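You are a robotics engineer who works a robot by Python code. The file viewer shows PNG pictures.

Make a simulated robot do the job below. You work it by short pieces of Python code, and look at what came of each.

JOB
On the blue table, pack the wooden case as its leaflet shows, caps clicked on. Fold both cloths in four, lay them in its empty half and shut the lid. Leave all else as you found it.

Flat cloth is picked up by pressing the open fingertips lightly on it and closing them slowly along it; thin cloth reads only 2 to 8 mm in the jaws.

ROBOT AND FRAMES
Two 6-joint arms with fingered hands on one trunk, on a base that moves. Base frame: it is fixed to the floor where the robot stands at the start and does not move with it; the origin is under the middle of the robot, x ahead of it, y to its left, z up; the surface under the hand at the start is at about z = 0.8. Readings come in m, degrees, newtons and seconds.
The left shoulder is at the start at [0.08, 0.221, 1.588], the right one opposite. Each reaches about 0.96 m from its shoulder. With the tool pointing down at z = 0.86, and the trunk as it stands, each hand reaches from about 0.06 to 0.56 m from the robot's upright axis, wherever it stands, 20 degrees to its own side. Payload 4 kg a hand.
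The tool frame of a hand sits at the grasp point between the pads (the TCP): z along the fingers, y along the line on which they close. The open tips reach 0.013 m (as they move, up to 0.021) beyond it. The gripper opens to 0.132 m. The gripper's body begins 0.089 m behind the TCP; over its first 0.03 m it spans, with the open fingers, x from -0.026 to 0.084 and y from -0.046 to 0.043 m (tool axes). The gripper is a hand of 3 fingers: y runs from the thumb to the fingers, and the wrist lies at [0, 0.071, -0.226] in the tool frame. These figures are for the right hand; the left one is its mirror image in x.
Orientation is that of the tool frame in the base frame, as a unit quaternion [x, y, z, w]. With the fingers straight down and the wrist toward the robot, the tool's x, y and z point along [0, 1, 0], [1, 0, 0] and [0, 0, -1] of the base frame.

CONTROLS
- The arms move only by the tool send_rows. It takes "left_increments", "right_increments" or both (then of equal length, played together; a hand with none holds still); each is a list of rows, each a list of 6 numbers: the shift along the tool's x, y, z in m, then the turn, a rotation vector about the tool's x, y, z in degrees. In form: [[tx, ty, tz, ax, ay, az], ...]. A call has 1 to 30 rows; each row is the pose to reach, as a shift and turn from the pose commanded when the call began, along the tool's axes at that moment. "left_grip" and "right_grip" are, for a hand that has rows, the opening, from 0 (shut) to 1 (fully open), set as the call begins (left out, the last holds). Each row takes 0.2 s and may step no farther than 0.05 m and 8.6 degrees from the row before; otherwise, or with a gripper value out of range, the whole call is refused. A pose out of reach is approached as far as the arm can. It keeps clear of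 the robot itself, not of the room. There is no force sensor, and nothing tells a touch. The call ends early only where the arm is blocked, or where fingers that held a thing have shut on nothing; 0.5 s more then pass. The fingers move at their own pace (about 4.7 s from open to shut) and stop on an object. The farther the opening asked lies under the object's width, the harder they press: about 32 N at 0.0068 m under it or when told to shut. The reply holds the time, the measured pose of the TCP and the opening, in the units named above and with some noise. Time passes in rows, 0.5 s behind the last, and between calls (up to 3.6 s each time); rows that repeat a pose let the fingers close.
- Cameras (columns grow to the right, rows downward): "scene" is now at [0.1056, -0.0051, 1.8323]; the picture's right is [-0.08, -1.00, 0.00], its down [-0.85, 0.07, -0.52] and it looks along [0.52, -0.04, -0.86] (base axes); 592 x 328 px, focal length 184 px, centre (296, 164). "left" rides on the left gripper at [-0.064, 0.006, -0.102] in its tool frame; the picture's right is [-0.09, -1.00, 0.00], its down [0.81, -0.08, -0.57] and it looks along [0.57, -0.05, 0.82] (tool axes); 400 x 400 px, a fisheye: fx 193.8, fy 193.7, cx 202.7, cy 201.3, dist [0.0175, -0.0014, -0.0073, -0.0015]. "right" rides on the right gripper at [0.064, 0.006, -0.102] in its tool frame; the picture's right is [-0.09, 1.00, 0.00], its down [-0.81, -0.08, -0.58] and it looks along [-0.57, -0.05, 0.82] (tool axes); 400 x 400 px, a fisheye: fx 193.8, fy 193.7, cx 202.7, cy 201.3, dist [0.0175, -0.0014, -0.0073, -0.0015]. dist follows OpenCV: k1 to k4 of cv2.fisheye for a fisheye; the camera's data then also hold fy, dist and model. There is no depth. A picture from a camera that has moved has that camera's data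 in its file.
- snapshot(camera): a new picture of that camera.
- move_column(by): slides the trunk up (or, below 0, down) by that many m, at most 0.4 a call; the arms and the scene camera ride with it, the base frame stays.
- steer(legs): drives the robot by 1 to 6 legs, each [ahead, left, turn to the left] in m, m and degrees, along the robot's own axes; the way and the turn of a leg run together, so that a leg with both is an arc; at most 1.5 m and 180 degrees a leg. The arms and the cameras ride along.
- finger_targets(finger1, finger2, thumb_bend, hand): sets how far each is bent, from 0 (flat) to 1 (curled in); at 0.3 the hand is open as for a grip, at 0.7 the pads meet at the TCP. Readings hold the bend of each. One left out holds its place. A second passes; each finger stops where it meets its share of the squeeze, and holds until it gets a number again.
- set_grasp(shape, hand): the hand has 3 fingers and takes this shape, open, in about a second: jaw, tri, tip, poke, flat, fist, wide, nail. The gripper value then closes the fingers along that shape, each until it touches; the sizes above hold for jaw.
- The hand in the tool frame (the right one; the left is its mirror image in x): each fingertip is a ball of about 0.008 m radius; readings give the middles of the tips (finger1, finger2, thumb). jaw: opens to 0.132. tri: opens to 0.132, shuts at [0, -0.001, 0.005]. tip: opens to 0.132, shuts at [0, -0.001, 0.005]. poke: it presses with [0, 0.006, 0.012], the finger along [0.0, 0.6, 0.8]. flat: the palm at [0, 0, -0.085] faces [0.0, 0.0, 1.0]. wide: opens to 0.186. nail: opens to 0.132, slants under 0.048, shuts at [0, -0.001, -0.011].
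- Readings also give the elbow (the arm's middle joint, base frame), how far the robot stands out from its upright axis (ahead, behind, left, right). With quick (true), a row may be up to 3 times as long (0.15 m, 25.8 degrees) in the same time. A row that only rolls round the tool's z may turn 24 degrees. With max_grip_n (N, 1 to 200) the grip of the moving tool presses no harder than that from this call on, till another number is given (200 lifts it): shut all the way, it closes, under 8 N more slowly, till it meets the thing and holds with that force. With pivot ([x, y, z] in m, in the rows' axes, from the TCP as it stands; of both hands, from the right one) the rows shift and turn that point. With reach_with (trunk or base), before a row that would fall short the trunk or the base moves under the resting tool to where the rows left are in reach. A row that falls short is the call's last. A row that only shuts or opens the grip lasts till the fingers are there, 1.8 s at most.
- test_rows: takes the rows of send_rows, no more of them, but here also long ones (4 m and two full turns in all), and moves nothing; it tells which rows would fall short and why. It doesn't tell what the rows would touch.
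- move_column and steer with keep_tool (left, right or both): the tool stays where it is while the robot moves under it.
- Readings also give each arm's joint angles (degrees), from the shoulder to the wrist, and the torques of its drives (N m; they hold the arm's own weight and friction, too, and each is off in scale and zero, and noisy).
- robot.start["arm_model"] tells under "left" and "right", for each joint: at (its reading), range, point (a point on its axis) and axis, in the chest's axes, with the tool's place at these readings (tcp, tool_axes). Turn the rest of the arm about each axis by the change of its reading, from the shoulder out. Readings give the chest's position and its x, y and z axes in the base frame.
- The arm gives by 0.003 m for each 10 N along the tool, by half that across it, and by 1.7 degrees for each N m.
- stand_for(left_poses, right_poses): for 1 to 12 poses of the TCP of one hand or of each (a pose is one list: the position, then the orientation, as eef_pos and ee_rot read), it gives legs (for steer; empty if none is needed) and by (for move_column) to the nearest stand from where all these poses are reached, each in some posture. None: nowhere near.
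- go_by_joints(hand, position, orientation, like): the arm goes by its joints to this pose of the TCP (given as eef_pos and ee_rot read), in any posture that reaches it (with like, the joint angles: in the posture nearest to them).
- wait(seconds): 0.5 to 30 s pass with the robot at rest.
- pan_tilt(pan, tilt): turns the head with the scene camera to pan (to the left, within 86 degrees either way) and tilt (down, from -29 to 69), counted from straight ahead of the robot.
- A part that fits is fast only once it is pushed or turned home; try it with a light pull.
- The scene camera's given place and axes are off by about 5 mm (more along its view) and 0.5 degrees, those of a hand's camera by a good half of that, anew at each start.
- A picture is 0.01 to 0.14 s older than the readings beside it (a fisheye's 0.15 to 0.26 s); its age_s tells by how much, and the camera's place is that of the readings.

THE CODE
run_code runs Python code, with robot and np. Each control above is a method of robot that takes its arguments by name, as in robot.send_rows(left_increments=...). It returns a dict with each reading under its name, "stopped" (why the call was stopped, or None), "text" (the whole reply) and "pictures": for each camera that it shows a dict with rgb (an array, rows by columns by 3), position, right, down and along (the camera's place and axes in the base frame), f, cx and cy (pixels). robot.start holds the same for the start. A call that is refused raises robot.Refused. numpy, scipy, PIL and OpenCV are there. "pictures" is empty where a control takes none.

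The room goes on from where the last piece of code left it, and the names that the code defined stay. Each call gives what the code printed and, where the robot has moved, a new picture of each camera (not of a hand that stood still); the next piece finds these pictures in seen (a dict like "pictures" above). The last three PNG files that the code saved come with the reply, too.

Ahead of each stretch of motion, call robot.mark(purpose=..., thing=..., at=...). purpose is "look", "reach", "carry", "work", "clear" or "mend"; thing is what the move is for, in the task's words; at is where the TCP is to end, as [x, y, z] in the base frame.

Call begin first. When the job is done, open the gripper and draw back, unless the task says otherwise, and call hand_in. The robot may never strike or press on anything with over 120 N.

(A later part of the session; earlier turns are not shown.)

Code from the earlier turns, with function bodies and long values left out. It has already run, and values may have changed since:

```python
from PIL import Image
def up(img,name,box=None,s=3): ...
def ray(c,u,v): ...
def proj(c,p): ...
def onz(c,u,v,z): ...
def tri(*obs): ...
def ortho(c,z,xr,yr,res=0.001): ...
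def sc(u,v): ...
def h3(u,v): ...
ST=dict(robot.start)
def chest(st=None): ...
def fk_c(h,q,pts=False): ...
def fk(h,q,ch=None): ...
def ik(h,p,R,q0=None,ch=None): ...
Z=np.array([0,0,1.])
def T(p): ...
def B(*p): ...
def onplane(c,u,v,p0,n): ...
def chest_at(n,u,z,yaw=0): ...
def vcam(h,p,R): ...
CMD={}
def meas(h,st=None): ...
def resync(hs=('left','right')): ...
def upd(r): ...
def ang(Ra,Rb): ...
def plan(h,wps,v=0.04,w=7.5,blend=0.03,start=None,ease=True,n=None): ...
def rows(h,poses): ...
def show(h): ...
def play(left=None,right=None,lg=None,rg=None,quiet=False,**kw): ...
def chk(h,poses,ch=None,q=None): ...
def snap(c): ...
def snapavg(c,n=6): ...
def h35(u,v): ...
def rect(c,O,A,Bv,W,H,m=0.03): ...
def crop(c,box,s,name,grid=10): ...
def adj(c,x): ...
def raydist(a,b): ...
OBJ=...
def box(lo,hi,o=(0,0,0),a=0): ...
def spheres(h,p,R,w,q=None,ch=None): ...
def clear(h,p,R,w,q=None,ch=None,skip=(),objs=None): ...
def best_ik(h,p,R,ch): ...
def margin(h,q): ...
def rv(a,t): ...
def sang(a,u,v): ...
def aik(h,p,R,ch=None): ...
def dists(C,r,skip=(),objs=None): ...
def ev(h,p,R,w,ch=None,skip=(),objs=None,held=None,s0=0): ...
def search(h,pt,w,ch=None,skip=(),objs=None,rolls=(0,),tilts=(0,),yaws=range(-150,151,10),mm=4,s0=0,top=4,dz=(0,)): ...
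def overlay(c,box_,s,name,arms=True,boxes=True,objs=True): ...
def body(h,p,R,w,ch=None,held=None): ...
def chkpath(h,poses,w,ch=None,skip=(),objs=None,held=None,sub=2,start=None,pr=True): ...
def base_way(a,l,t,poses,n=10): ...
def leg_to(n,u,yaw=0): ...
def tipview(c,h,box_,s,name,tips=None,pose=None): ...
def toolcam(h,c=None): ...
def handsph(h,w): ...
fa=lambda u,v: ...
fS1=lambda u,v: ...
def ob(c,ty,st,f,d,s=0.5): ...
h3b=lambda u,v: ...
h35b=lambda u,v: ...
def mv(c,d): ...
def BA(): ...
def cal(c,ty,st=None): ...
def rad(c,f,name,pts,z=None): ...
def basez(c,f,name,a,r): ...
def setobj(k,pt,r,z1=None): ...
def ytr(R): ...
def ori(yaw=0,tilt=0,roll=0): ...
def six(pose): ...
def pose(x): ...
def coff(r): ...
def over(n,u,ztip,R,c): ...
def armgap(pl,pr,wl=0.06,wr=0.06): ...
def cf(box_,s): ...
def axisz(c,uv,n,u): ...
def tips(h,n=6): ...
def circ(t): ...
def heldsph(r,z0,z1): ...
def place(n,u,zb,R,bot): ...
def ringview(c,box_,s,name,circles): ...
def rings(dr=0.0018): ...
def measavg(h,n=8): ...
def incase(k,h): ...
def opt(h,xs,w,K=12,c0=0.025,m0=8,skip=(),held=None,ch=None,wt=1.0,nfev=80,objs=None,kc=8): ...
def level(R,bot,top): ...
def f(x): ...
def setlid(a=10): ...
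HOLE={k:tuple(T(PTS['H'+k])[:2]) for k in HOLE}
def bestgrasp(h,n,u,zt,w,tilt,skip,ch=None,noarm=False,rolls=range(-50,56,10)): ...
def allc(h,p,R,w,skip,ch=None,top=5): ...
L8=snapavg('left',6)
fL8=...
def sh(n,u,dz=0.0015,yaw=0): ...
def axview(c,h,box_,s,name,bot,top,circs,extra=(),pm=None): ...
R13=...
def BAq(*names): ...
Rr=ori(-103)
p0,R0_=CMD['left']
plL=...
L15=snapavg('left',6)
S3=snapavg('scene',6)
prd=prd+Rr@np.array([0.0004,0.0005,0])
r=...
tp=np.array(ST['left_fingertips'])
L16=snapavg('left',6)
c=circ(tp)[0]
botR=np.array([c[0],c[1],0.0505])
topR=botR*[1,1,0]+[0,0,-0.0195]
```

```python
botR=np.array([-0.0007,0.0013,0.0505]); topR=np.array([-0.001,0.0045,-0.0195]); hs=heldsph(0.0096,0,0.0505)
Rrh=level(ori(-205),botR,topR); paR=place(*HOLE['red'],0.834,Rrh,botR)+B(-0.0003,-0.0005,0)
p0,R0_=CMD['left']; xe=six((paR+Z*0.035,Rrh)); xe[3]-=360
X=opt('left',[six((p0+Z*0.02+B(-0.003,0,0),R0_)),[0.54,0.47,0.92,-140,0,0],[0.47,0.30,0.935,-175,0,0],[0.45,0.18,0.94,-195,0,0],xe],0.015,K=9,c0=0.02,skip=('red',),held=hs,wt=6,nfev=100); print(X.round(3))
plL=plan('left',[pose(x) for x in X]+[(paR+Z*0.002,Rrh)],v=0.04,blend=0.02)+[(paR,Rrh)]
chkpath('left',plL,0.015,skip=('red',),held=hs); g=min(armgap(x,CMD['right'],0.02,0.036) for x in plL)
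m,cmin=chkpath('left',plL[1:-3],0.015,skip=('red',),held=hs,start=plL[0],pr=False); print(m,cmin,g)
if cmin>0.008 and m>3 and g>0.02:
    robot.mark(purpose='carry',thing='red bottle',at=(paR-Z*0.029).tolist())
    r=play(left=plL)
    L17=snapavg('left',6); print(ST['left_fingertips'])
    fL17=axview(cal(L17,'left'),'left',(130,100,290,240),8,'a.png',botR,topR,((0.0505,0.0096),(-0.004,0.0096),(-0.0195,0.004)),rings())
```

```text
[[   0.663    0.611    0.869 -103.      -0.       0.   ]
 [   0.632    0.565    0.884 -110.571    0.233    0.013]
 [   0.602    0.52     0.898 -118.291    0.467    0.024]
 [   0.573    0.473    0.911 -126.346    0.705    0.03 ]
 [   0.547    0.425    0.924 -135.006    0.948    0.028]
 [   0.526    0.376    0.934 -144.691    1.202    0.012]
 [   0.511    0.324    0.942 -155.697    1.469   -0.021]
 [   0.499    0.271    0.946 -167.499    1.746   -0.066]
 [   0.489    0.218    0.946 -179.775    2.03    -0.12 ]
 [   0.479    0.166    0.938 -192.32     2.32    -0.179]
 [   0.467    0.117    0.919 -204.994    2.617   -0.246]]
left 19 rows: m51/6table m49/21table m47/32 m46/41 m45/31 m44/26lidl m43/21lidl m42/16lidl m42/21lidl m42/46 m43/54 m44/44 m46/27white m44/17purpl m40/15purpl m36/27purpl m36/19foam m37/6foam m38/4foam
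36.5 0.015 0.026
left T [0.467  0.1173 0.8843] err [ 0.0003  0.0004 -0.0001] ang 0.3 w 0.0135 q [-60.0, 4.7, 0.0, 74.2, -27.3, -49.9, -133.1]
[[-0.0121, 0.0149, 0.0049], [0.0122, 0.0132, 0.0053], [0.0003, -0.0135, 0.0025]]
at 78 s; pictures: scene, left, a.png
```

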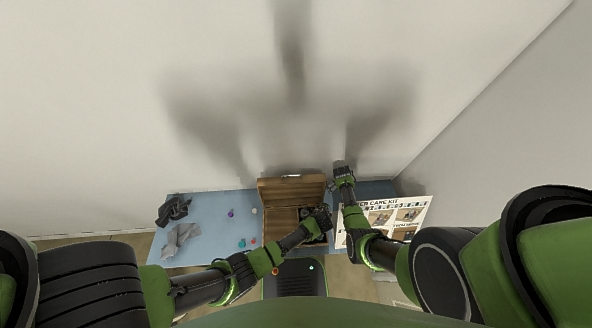

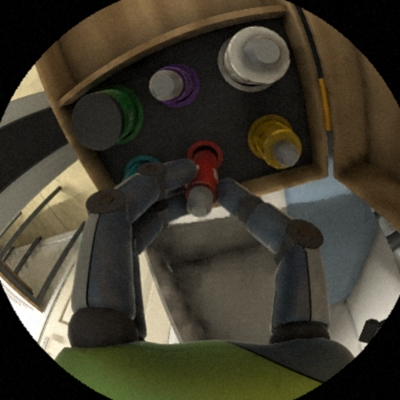

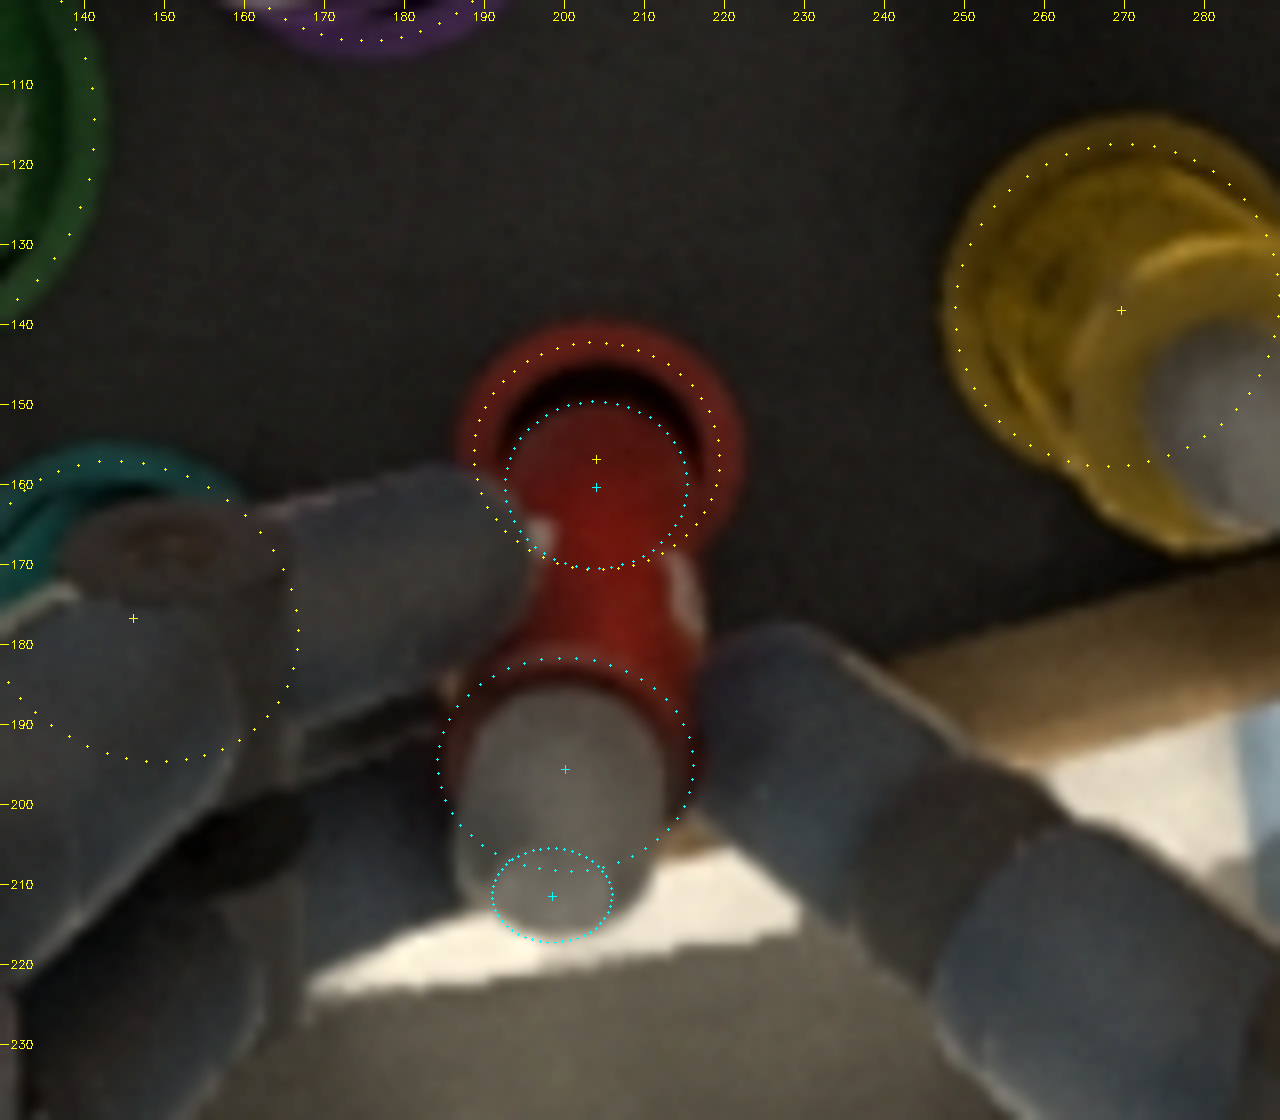

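```python
corr=Rrh@np.array([-0.0002,-0.0002,0])*[1,1,0]
plL=[(paR+corr-Z*d,Rrh) for d in(0.003,0.008,0.015,0.022,0.026,0.028)]
robot.mark(purpose='carry',thing='red bottle',at=plL[-1][0].tolist())
r=play(left=plL)
L18=snapavg('left',6); print(ST['left_fingertips']); pmR=meas('left')
fL18=axview(cal(L18,'left'),'left',(60,20,330,240),5,'a.png',botR,topR,((-0.004,0.0096),(-0.0195,0.004)))
fL17=ringview(cal(L17,'left'),(130,20,330,190),7,'b.png',[])
fR13=ringview(cal(R13,'right'),(125,215,265,305),9,'c.png',[])
```

```text
left T [0.4669 0.1177 0.8565] err [-0.0001  0.0007  0.0001] ang 0.1 w 0.0119 q [-59.9, 6.4, 0.0, 67.2, -29.4, -45.4, -129.8]
[[-0.0121, 0.0149, 0.0049], [0.0117, 0.013, 0.0053], [-0.0003, -0.0124, 0.0048]]
at 80 s; pictures: scene, left, a.png, b.png, c.png
```

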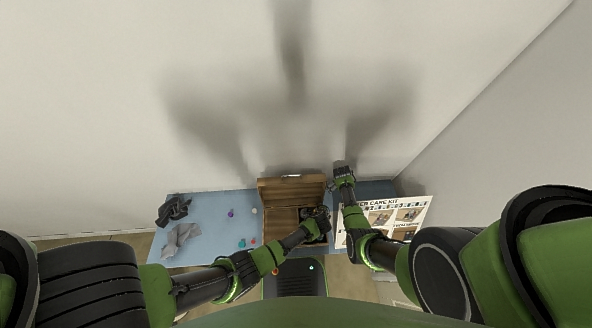

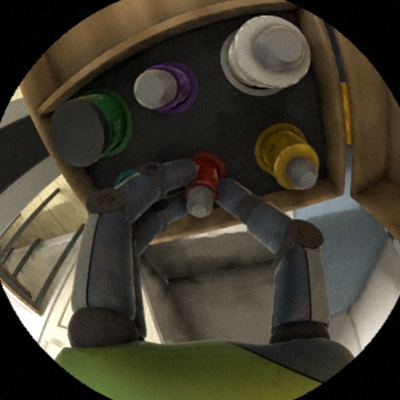

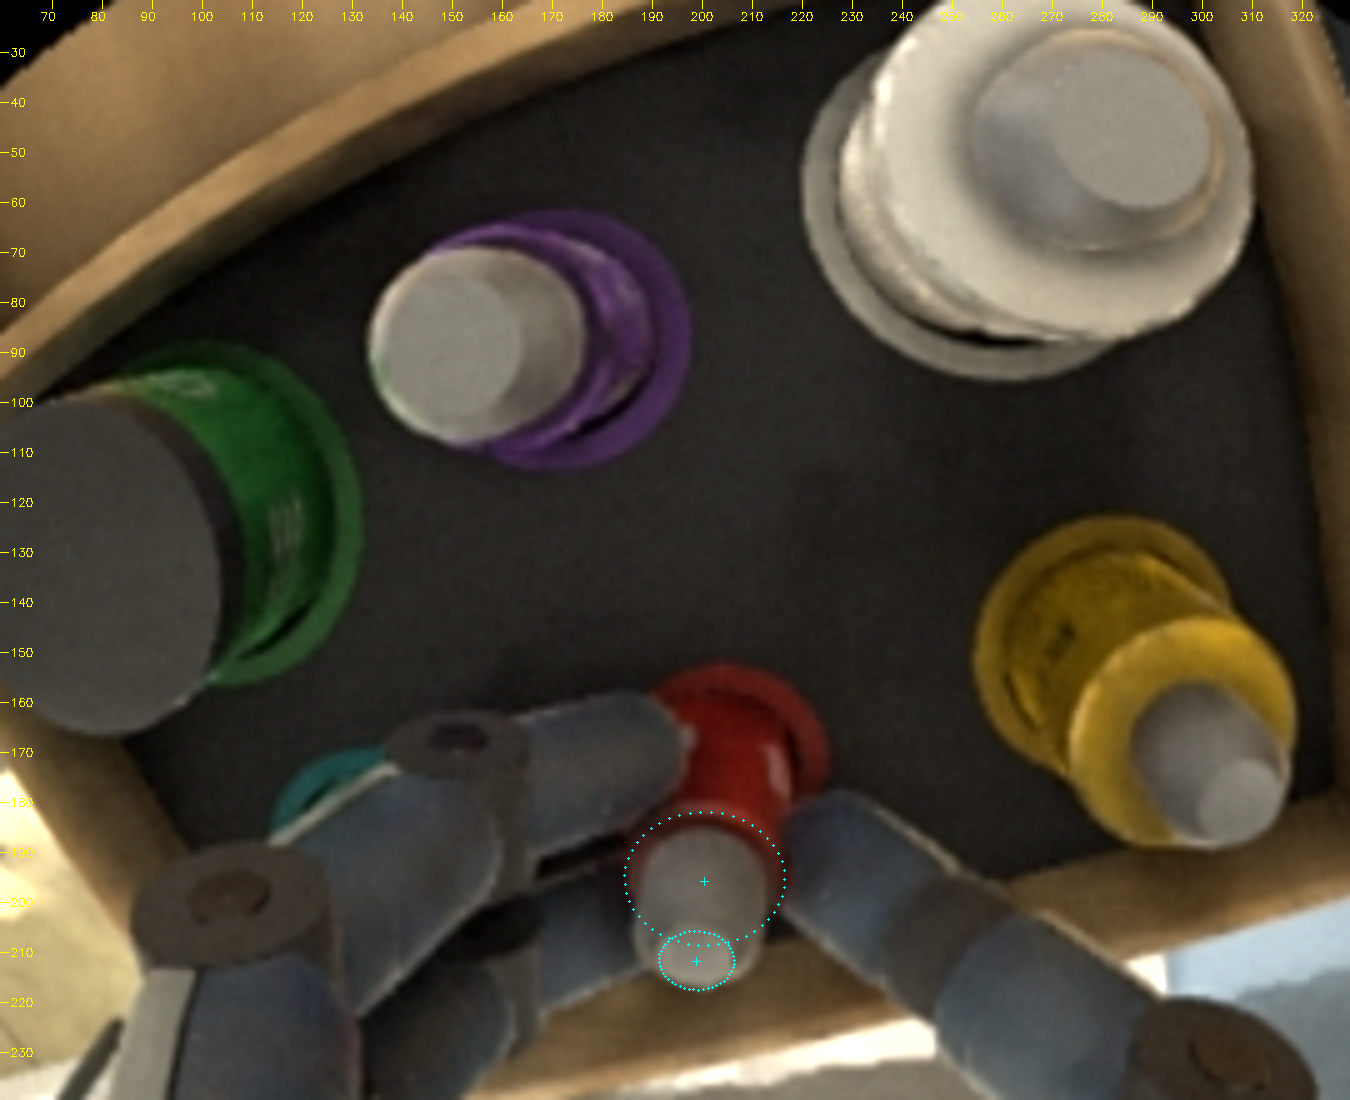

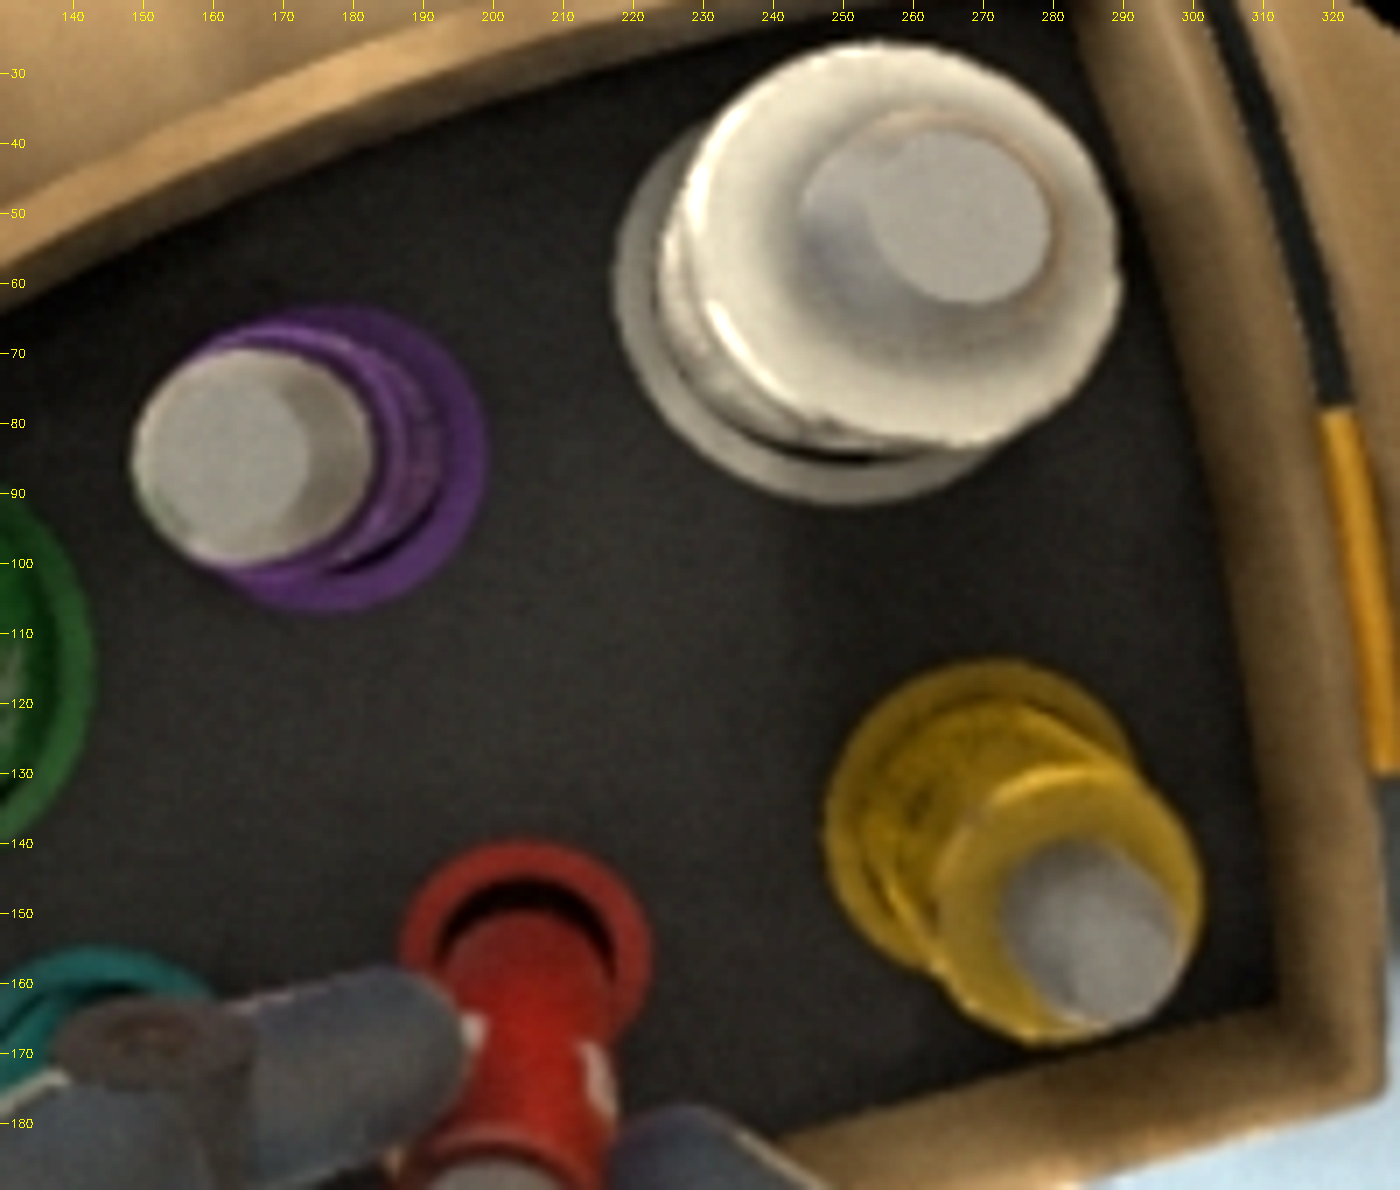

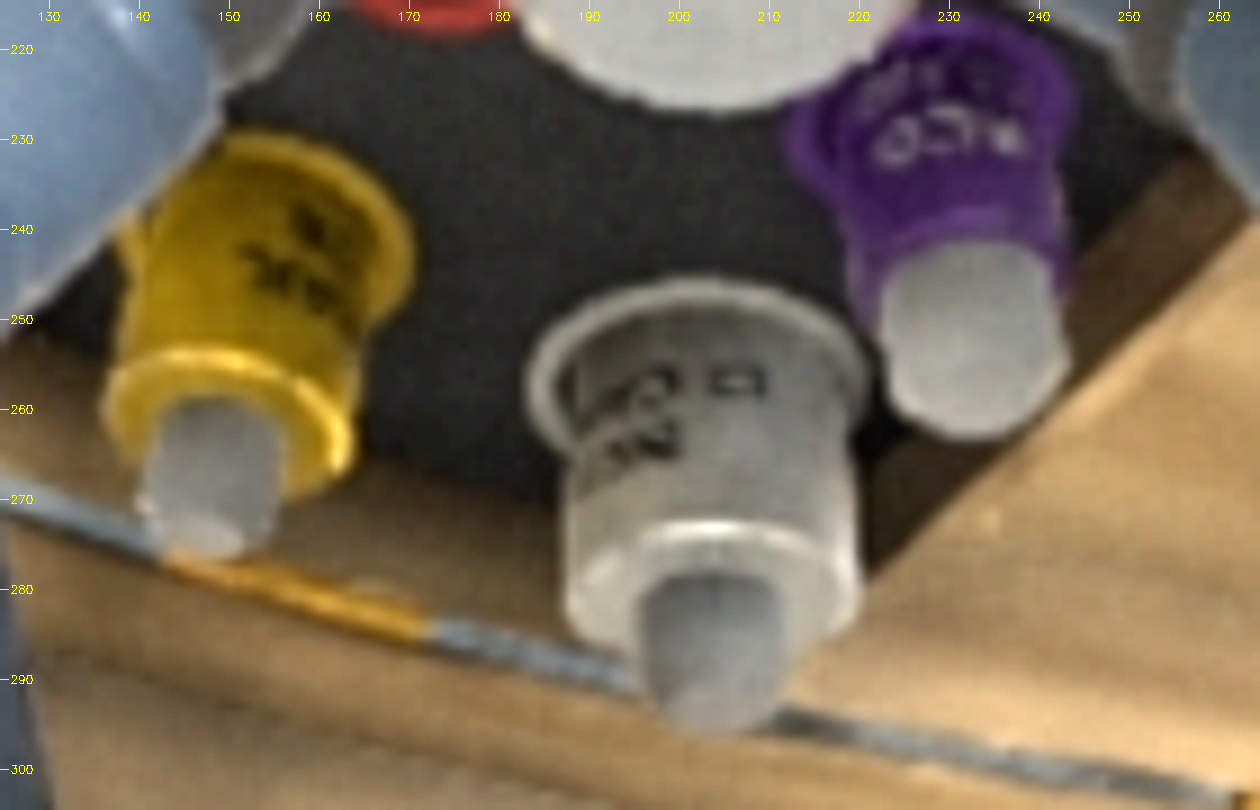

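```python
ob(L17,'left',1,fL17,dict(Pp=(228,456),Wp=(958,217),Yp=(1117,972)),0.5)
ob(L18,'left',1,fL18,dict(Pp=(451,346),Wp=(1130,127),Yp=(1238,802)),0.5)
ob(R13,'right',1,fR13,dict(Pp=(975,392),Yp=(202,536)),0.7)
ob(L8,'left',1,fL8,dict(Pp=(203,275)),0.6)
BAq('Pp','Wp','Yp')
print('red top',T(pmR[0]+pmR[1]@topR))
incase('red',0.07)
Rc=ori(-158)
print(search('left',(*OBJ['tealcap'][:2],0.814),0.05,None,('tealcap','table'),yaws=range(-175,-130,5),dz=(0,0.05),top=6))
ptc=over(*OBJ['tealcap'][:2],0.8098,Rc,0.0005)
p0,R0_=CMD['left']
plL=[(p0,R0_)]+plan('left',[(p0+Z*0.045,R0_),(B(0.43,0.30,0.905),ori(-185)),(ptc+Z*0.075+B(0,-0.02,0),Rc),(ptc+Z*0.032,Rc)],blend=0.03)+[(ptc+Z*0.03,Rc)]
m,cm=chkpath('left',plL,0.026); g=min(armgap(x,CMD['right'],0.03,0.036) for x in plL); print(g)
if m>3 and g>0.02:
    robot.mark(purpose='reach',thing='teal cap',at=ptc.tolist())
    r=play(left=plL[:4],lg=0.024/0.132,quiet=True)
    L19=snapavg('left',6)
    if not r['stopped']: r=play(left=plL[4:],lg=0.048/0.132)
    L20=snapavg('left',6)
    overlay(cal(L19,'left'),(70,60,330,260),5,'a.png',arms=False,boxes=False)
    overlay(cal(L20,'left'),(70,60,330,260),5,'b.png',arms=False,boxes=False)
```

```text
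rms 0.46 {'left': array([-0.0023, -0.0024,  0.0014, -0.0043, -0.0009,  0.0017]), 'right': array([ 0.0019,  0.0004, -0.0004, -0.0051,  0.0041,  0.001 ]), 'scene': array([ 0.0022, -0.0004,  0.0028,  0.0017,  0.0072,  0.0011])} {0: array([-0.0002,  0.0002,  0.0013])}
Pp [0.4643 0.1858 0.8686] [0.4 0.4 1. ]
Wp [0.5252 0.1864 0.8744] [1.9 0.5 4.8]
Yp [0.5241 0.1197 0.8731] [0.5 0.8 1. ]
large [('left', 1, 'wtop', [-0.5, 1.4]), ('scene', 1, 'ytop', [0.1, -0.7])]
red top [0.464  0.1201 0.8762]
[(41, 'redcap', 0, 'm8', (-175, 0, 0)), (35, 'redcap', 0, 'm7', (-165, 0, 0)), (32, 'redcap', 0, 'm21', (-160, 0, 0)), (29, 'redcap', 0, 'm32', (-155, 0, 0)), (26, 'redcap', 0, 'm32', (-150, 0, 0)), (23, 'redcap', 0, 'm32', (-145, 0, 0))]
left 16 rows: m41/2red m39/2red m37/5red m39/19red m42/20purpl m45/28purpl m47/54 m43/57 m39/51 m36/40 m33/38 m31/42 m30/52 m31/29tealc m29/17tealc m29/15tealc
0.036
left T [0.3953 0.5191 0.8448] err [0.0002 0.0011 0.0003] ang 0.3 w 0.0475 q [2.8, -33.1, 0.0, 97.5, -26.2, -28.4, -142.0]
at 85 s; pictures: scene, left, a.png, b.png
```

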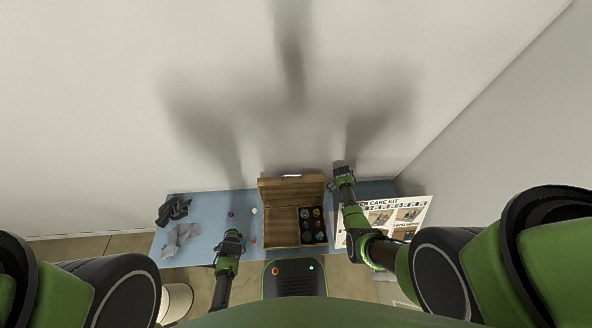

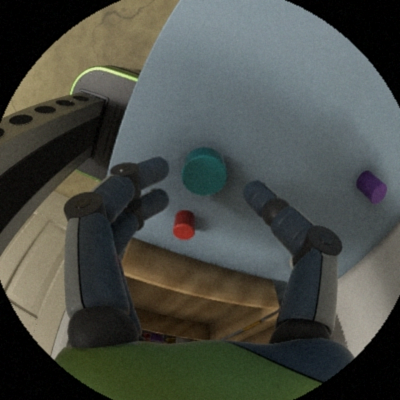

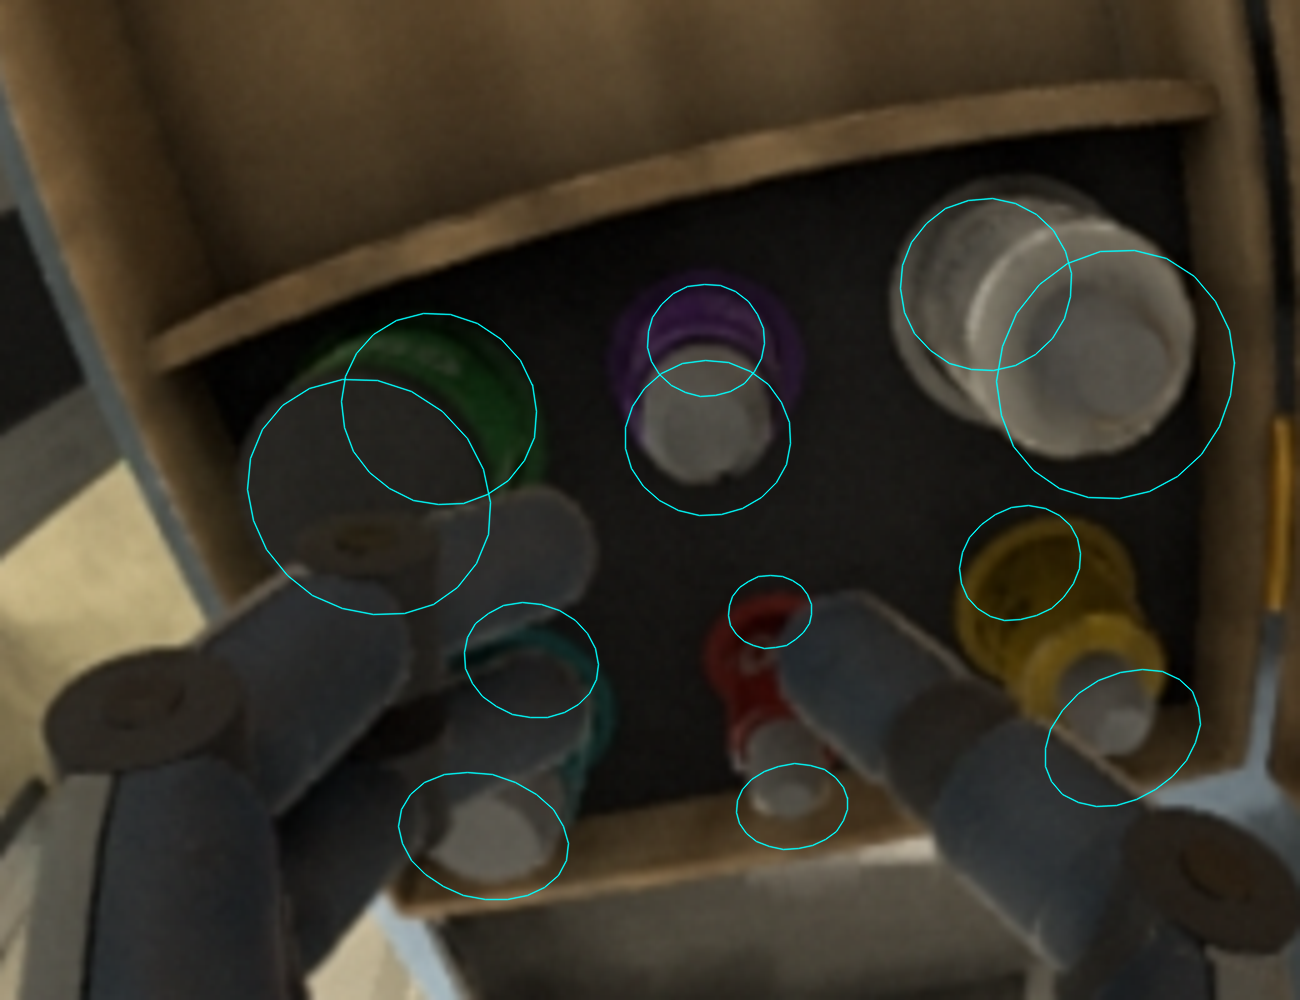

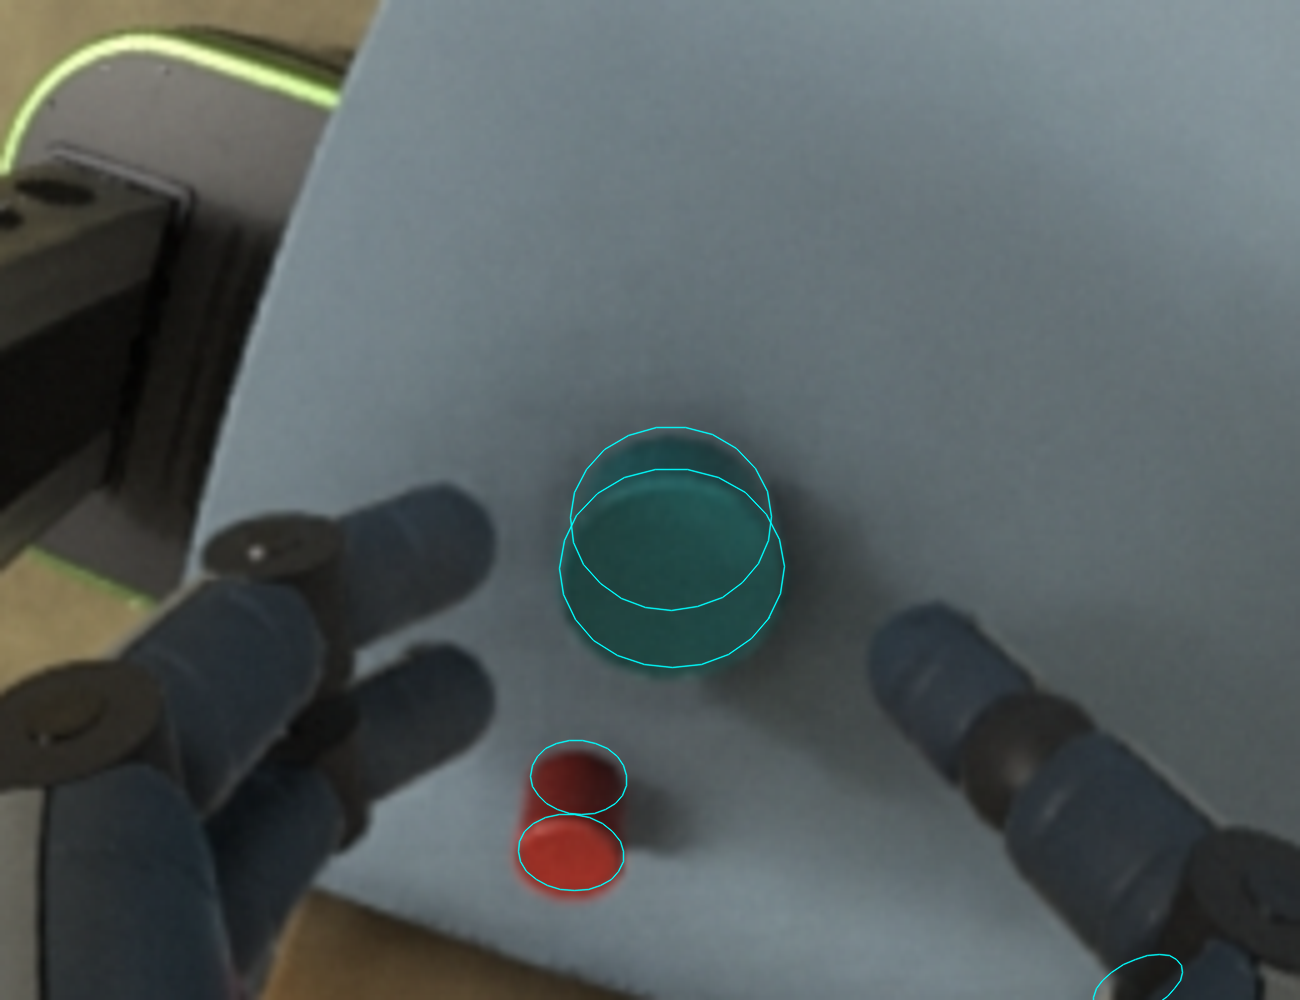

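```python
ZT=0.80
ptc=ptc+Rc@np.array([0.0013,0,0])+Z*0.0005
robot.mark(purpose='reach',thing='teal cap',at=ptc.tolist())
r=play(left=[(ptc+Z*d,Rc) for d in(0.02,0.009,0.002,0)],lg=0.04/0.132,quiet=True)
if not r['stopped']: r=play(left=[CMD['left']],lg=0.0,max_grip_n=28)
tp=np.array(ST['left_fingertips']); print(tp,circ(tp))
L21=snapavg('left',6); c=circ(tp)[0]; zb=T(meas('left')[0])[2]-ZT
botC=np.array([c[0],c[1],zb]); topC=botC-[0,0,0.018]; print(botC)
fL21=axview(cal(L21,'left'),'left',(150,130,260,240),9,'a.png',botC,topC,((botC[2],0.0166),(topC[2],0.0166)))
```

```text
left T [0.3962 0.5174 0.8151] err [0.0007 0.0005 0.0001] ang 0.3 w 0.0271 q [1.9, -30.4, 0.0, 90.4, -31.5, -24.9, -135.7]
[[-0.0126  0.0202  0.0047]
 [ 0.0113  0.0216  0.0049]
 [-0.0003 -0.0192  0.0031]] (array([0.0004, 0.0026]), np.float64(0.013856337059176299))
[0.0004 0.0026 0.0151]
at 88 s; pictures: scene, left, a.png
```

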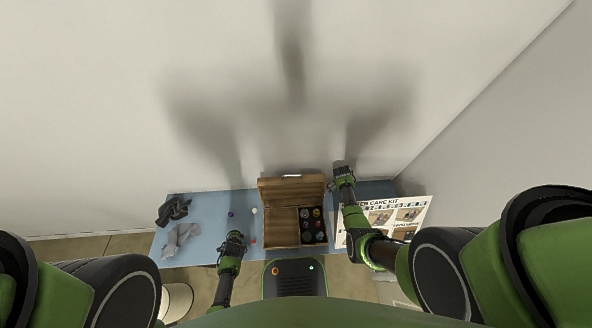

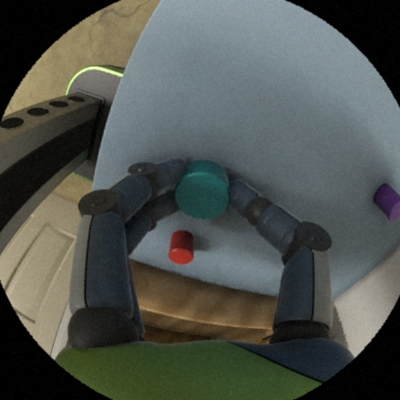

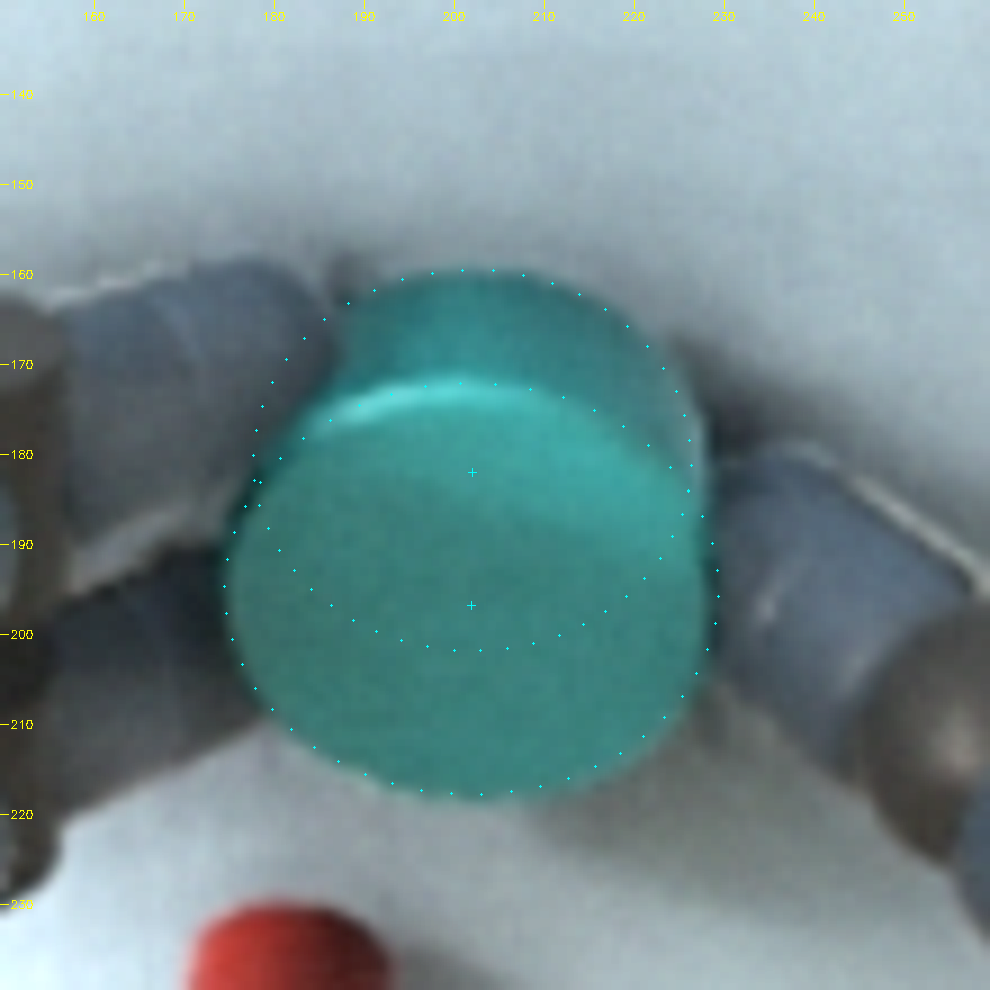

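```python
botC=np.array([0.0004,0.0022,0.0151]); topC=np.array([0.0004,0.0028,-0.0029])
def carry_cap(name,tgt,yaw,bot,top,zb,via,w,r_):
    R=level(ori(yaw),bot,top); pa=place(*tgt,zb,R,bot); p0,R0_=CMD['left']
    zt=max(T(pa)[2]+0.018,0.905+bot[2]-0.015)
    t0=T(p0); tA=T(pa)
    wps=[(B(t0[0],t0[1]-0.004,0.868+bot[2]-0.015),R0_)]+[(B(n,u,zt),ori(y)) for n,u,y in via]+[(B(tA[0],tA[1],zt),R),(pa+Z*0.0015,R)]
    pl=plan('left',wps,blend=0.025)+[(pa,R)]
    hs=np.array([(*(bot+top)/2,max(r_,(bot[2]-top[2])/2))])
    chkpath('left',pl,w,skip=(name,),held=hs); m,cm=chkpath('left',pl[1:-3],w,skip=(name,),held=hs,start=pl[0],pr=False); g=min(armgap(x,CMD['right'],0.03,0.036) for x in pl); print(m,cm,g)
    return pl,pa,R,(m>3 and cm>0.008 and g>0.015)
NECK={'teal':(0.4045,0.1192),'red':(0.4640,0.1197),'purple':(0.4643,0.1858),'white':(0.5243,0.1860),'yellow':(0.5241,0.1197)}
pl,pa,Rp,ok=carry_cap('tealcap',NECK['teal'],-205,botC,topC,0.880,[(0.40,0.42,-168)],0.028,0.0166)
if ok:
    robot.mark(purpose='carry',thing='teal cap',at=(pa-Z*0.026).tolist())
    r=play(left=pl)
    L22=snapavg('left',6); print(ST['left_fingertips'])
    def neck(k,zs): return [(B(*NECK[k],z),np.eye(3),rr,(255,0,255)) for z,rr in zs]
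    fL22=axview(cal(L22,'left'),'left',(140,110,270,240),9,'a.png',botC,topC,((botC[2],0.0166),(topC[2],0.0166)),rings()+neck('teal',((0.853,0.0166),(0.853,0.014),(0.869,0.011))))
```

```text
left 15 rows: m33/4table m31/30 m31/38 m31/46 m32/43 m34/47 m38/53 m41/53 m44/53 m44/35 m42/34 m40/22teal m39/17teal m39/4teal m39/3teal
31.0 0.0222 0.032
left T [0.4071 0.1182 0.8953] err [-0.0001 -0.0002  0.0003] ang 0.3 w 0.0267 q [-68.2, -0.3, 0.0, 81.7, -30.8, -55.9, -125.4]
[[-0.0119, 0.0185, 0.0048], [0.0123, 0.0211, 0.0052], [-0.0003, -0.0192, 0.0031]]
at 92 s; pictures: scene, left, a.png
```

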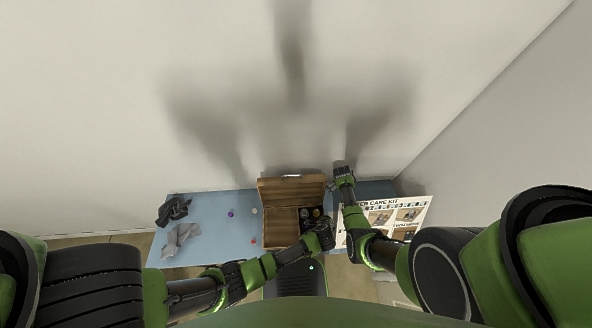

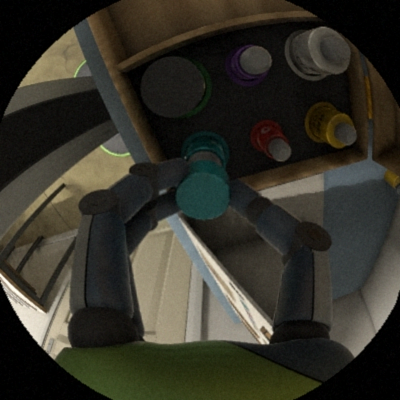

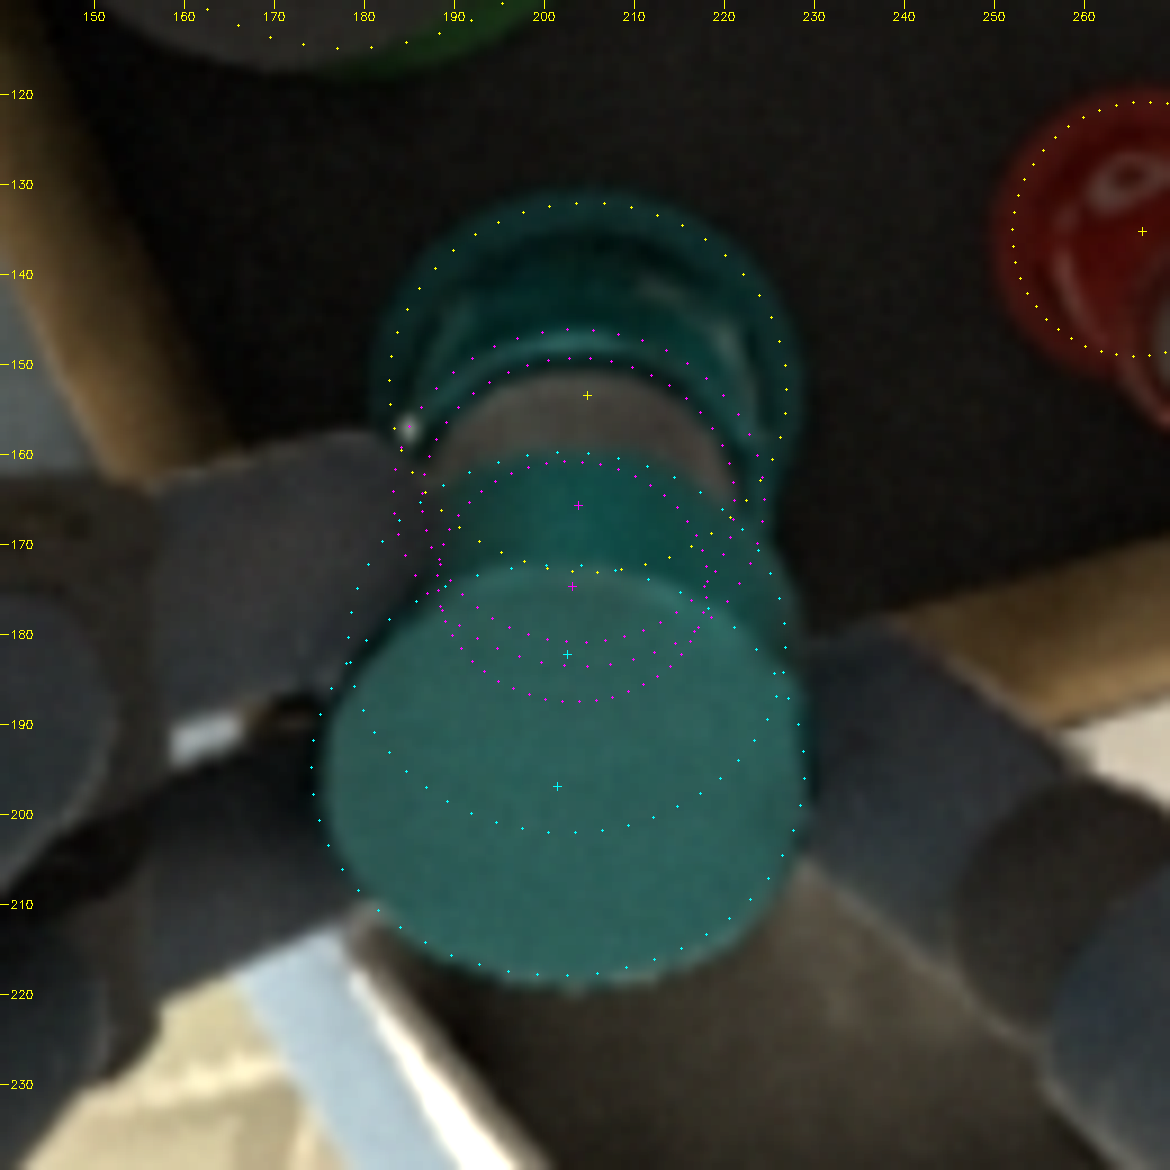

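```python
corr=Rp@np.array([0.0004,0.0005,0])*[1,1,0]; pc=pa+corr
def zb_of(h,bot): p,R=meas(h); return T(p+R@bot)[2]
def press(h,pc,R,z0,zs,bot,**kw):
    r=play(**{h:[(pc+Z*(z-z0),R) for z in zs]},quiet=True,**kw); p,Rm=meas(h)
    print('cmd %.4f  meas %.4f  give %.1f mm'%(zs[-1],zb_of(h,bot),1000*(zb_of(h,bot)-zs[-1])),'lat',T(p-CMD[h][0])[:2].round(4),'ang %.1f'%ang(Rm,R),'w',ST[h+'_width'],ST[h+'_joint torques']); return r
print(ST['left_joint torques'])
robot.mark(purpose='work',thing='teal cap',at=(pc-Z*0.03).tolist())
press('left',pc,Rp,0.880,[0.875,0.869,0.863,0.858,0.854,0.851,0.849,0.848],botC)
L23=snapavg('left',5); print(ST['left_fingertips'])
axview(cal(L23,'left'),'left',(140,110,270,240),7,'a.png',botC,topC,((botC[2],0.0166),(topC[2],0.0166)),rings())
```

```text
[-0.24, 8.1, 0.11, 9.05, -0.82, 0.37, 0.08]
cmd 0.8480  meas 0.8529  give 4.9 mm lat [ 0.0008 -0.0011] ang 0.2 w 0.0271 [-0.11, 4.96, -0.1, 5.02, -0.25, 0.54, 0.22]
[[-0.0116, 0.019, 0.0038], [0.0119, 0.0213, 0.0044], [-0.0003, -0.0192, 0.0031]]
at 94 s; pictures: scene, left, a.png
```

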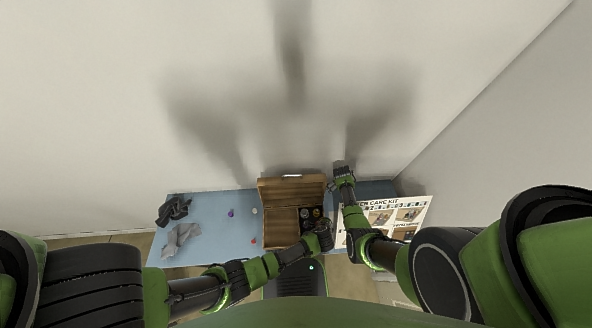

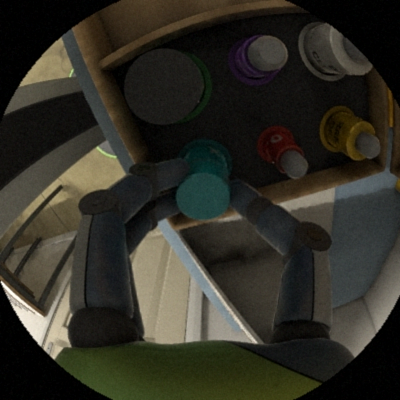

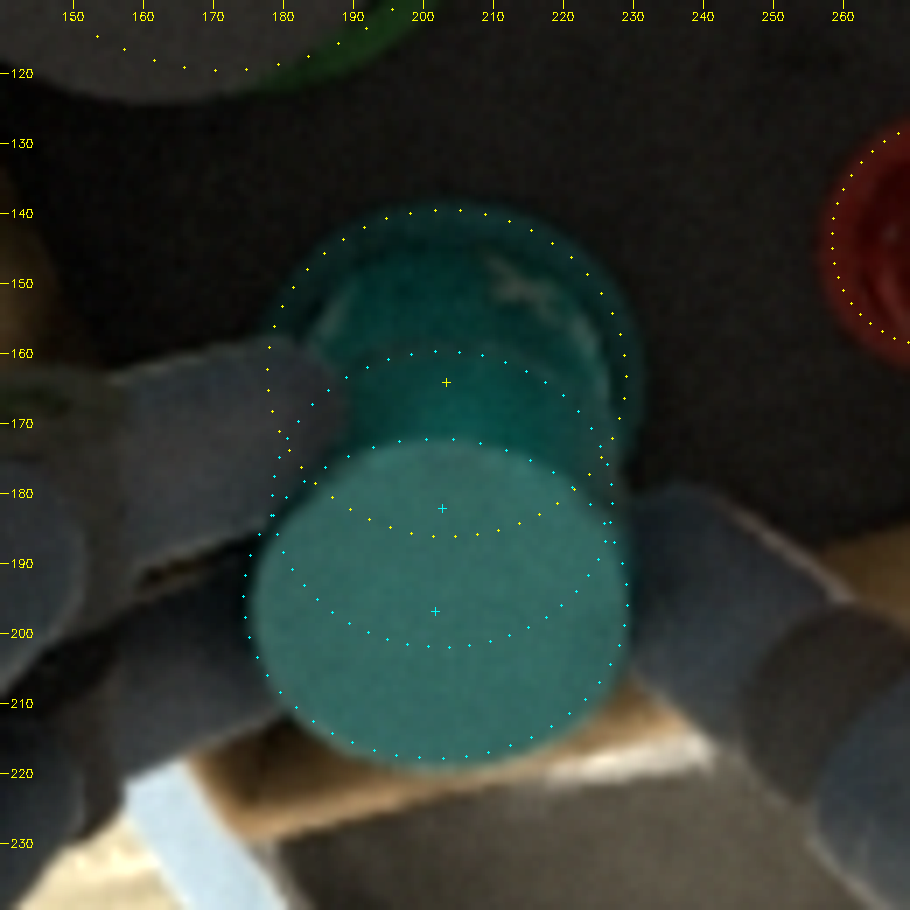

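```python
press('left',pc,Rp,0.880,[0.845,0.843,0.841],botC)
L24=snapavg('left',10); print(ST['left_fingertips'])
def zoom(c,box_,s,name,g=None):
    a=np.array(Image.fromarray(c['rgb']).crop(box_).resize(((box_[2]-box_[0])*s,(box_[3]-box_[1])*s),Image.BICUBIC)).astype(float)
    a=np.clip(a*(g or 235/np.percentile(a,99.5)),0,255).astype(np.uint8)
    if name: Image.fromarray(a).save(name)
    return a
Image.fromarray(np.hstack([zoom(c,(165,130,245,230),8,None,2.2) for c in(L23,L24)])).save('a.png')
```

```text
cmd 0.8410  meas 0.8505  give 9.5 mm lat [ 0.0013 -0.0014] ang 0.2 w 0.0284 [-0.78, 0.67, 0.4, 1.56, 0.63, 0.48, 0.4]
[[-0.0122, 0.0204, 0.0038], [0.0119, 0.0216, 0.0038], [0.0001, -0.0179, 0.0018]]
at 94 s; pictures: scene, a.png
```

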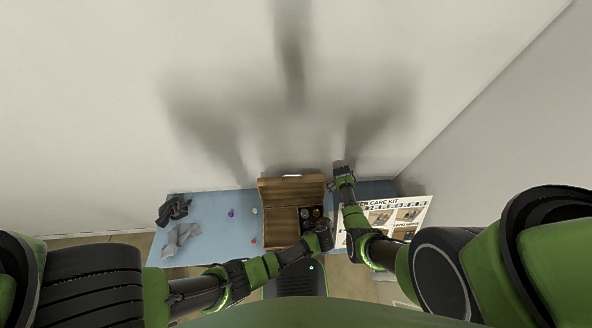

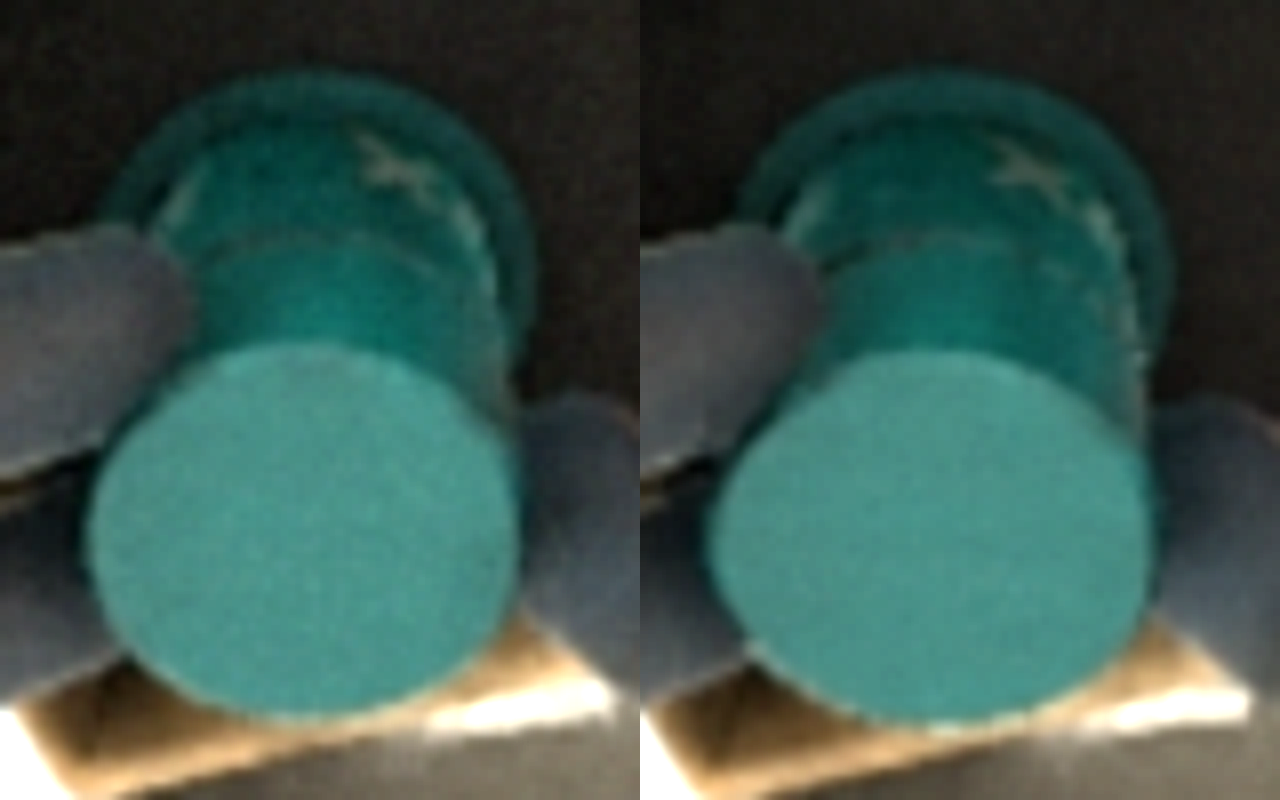

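```python
press('left',pc,Rp,0.880,[0.838,0.836,0.834],botC)
L25=snapavg('left',10); print(ST['left_fingertips'])
Image.fromarray(np.hstack([zoom(c,(165,130,245,230),8,None,2.2) for c in(L24,L25)])).save('a.png')
```

```text
cmd 0.8340  meas 0.8492  give 15.2 mm lat [ 0.0019 -0.0022] ang 0.1 w 0.0297 [-2.74, -3.01, 0.32, -2.53, 1.3, 0.97, 0.85]
[[-0.0113, 0.021, 0.0033], [0.0119, 0.0216, 0.0038], [0.0001, -0.0182, 0.0011]]
at 95 s; pictures: scene, a.png
```

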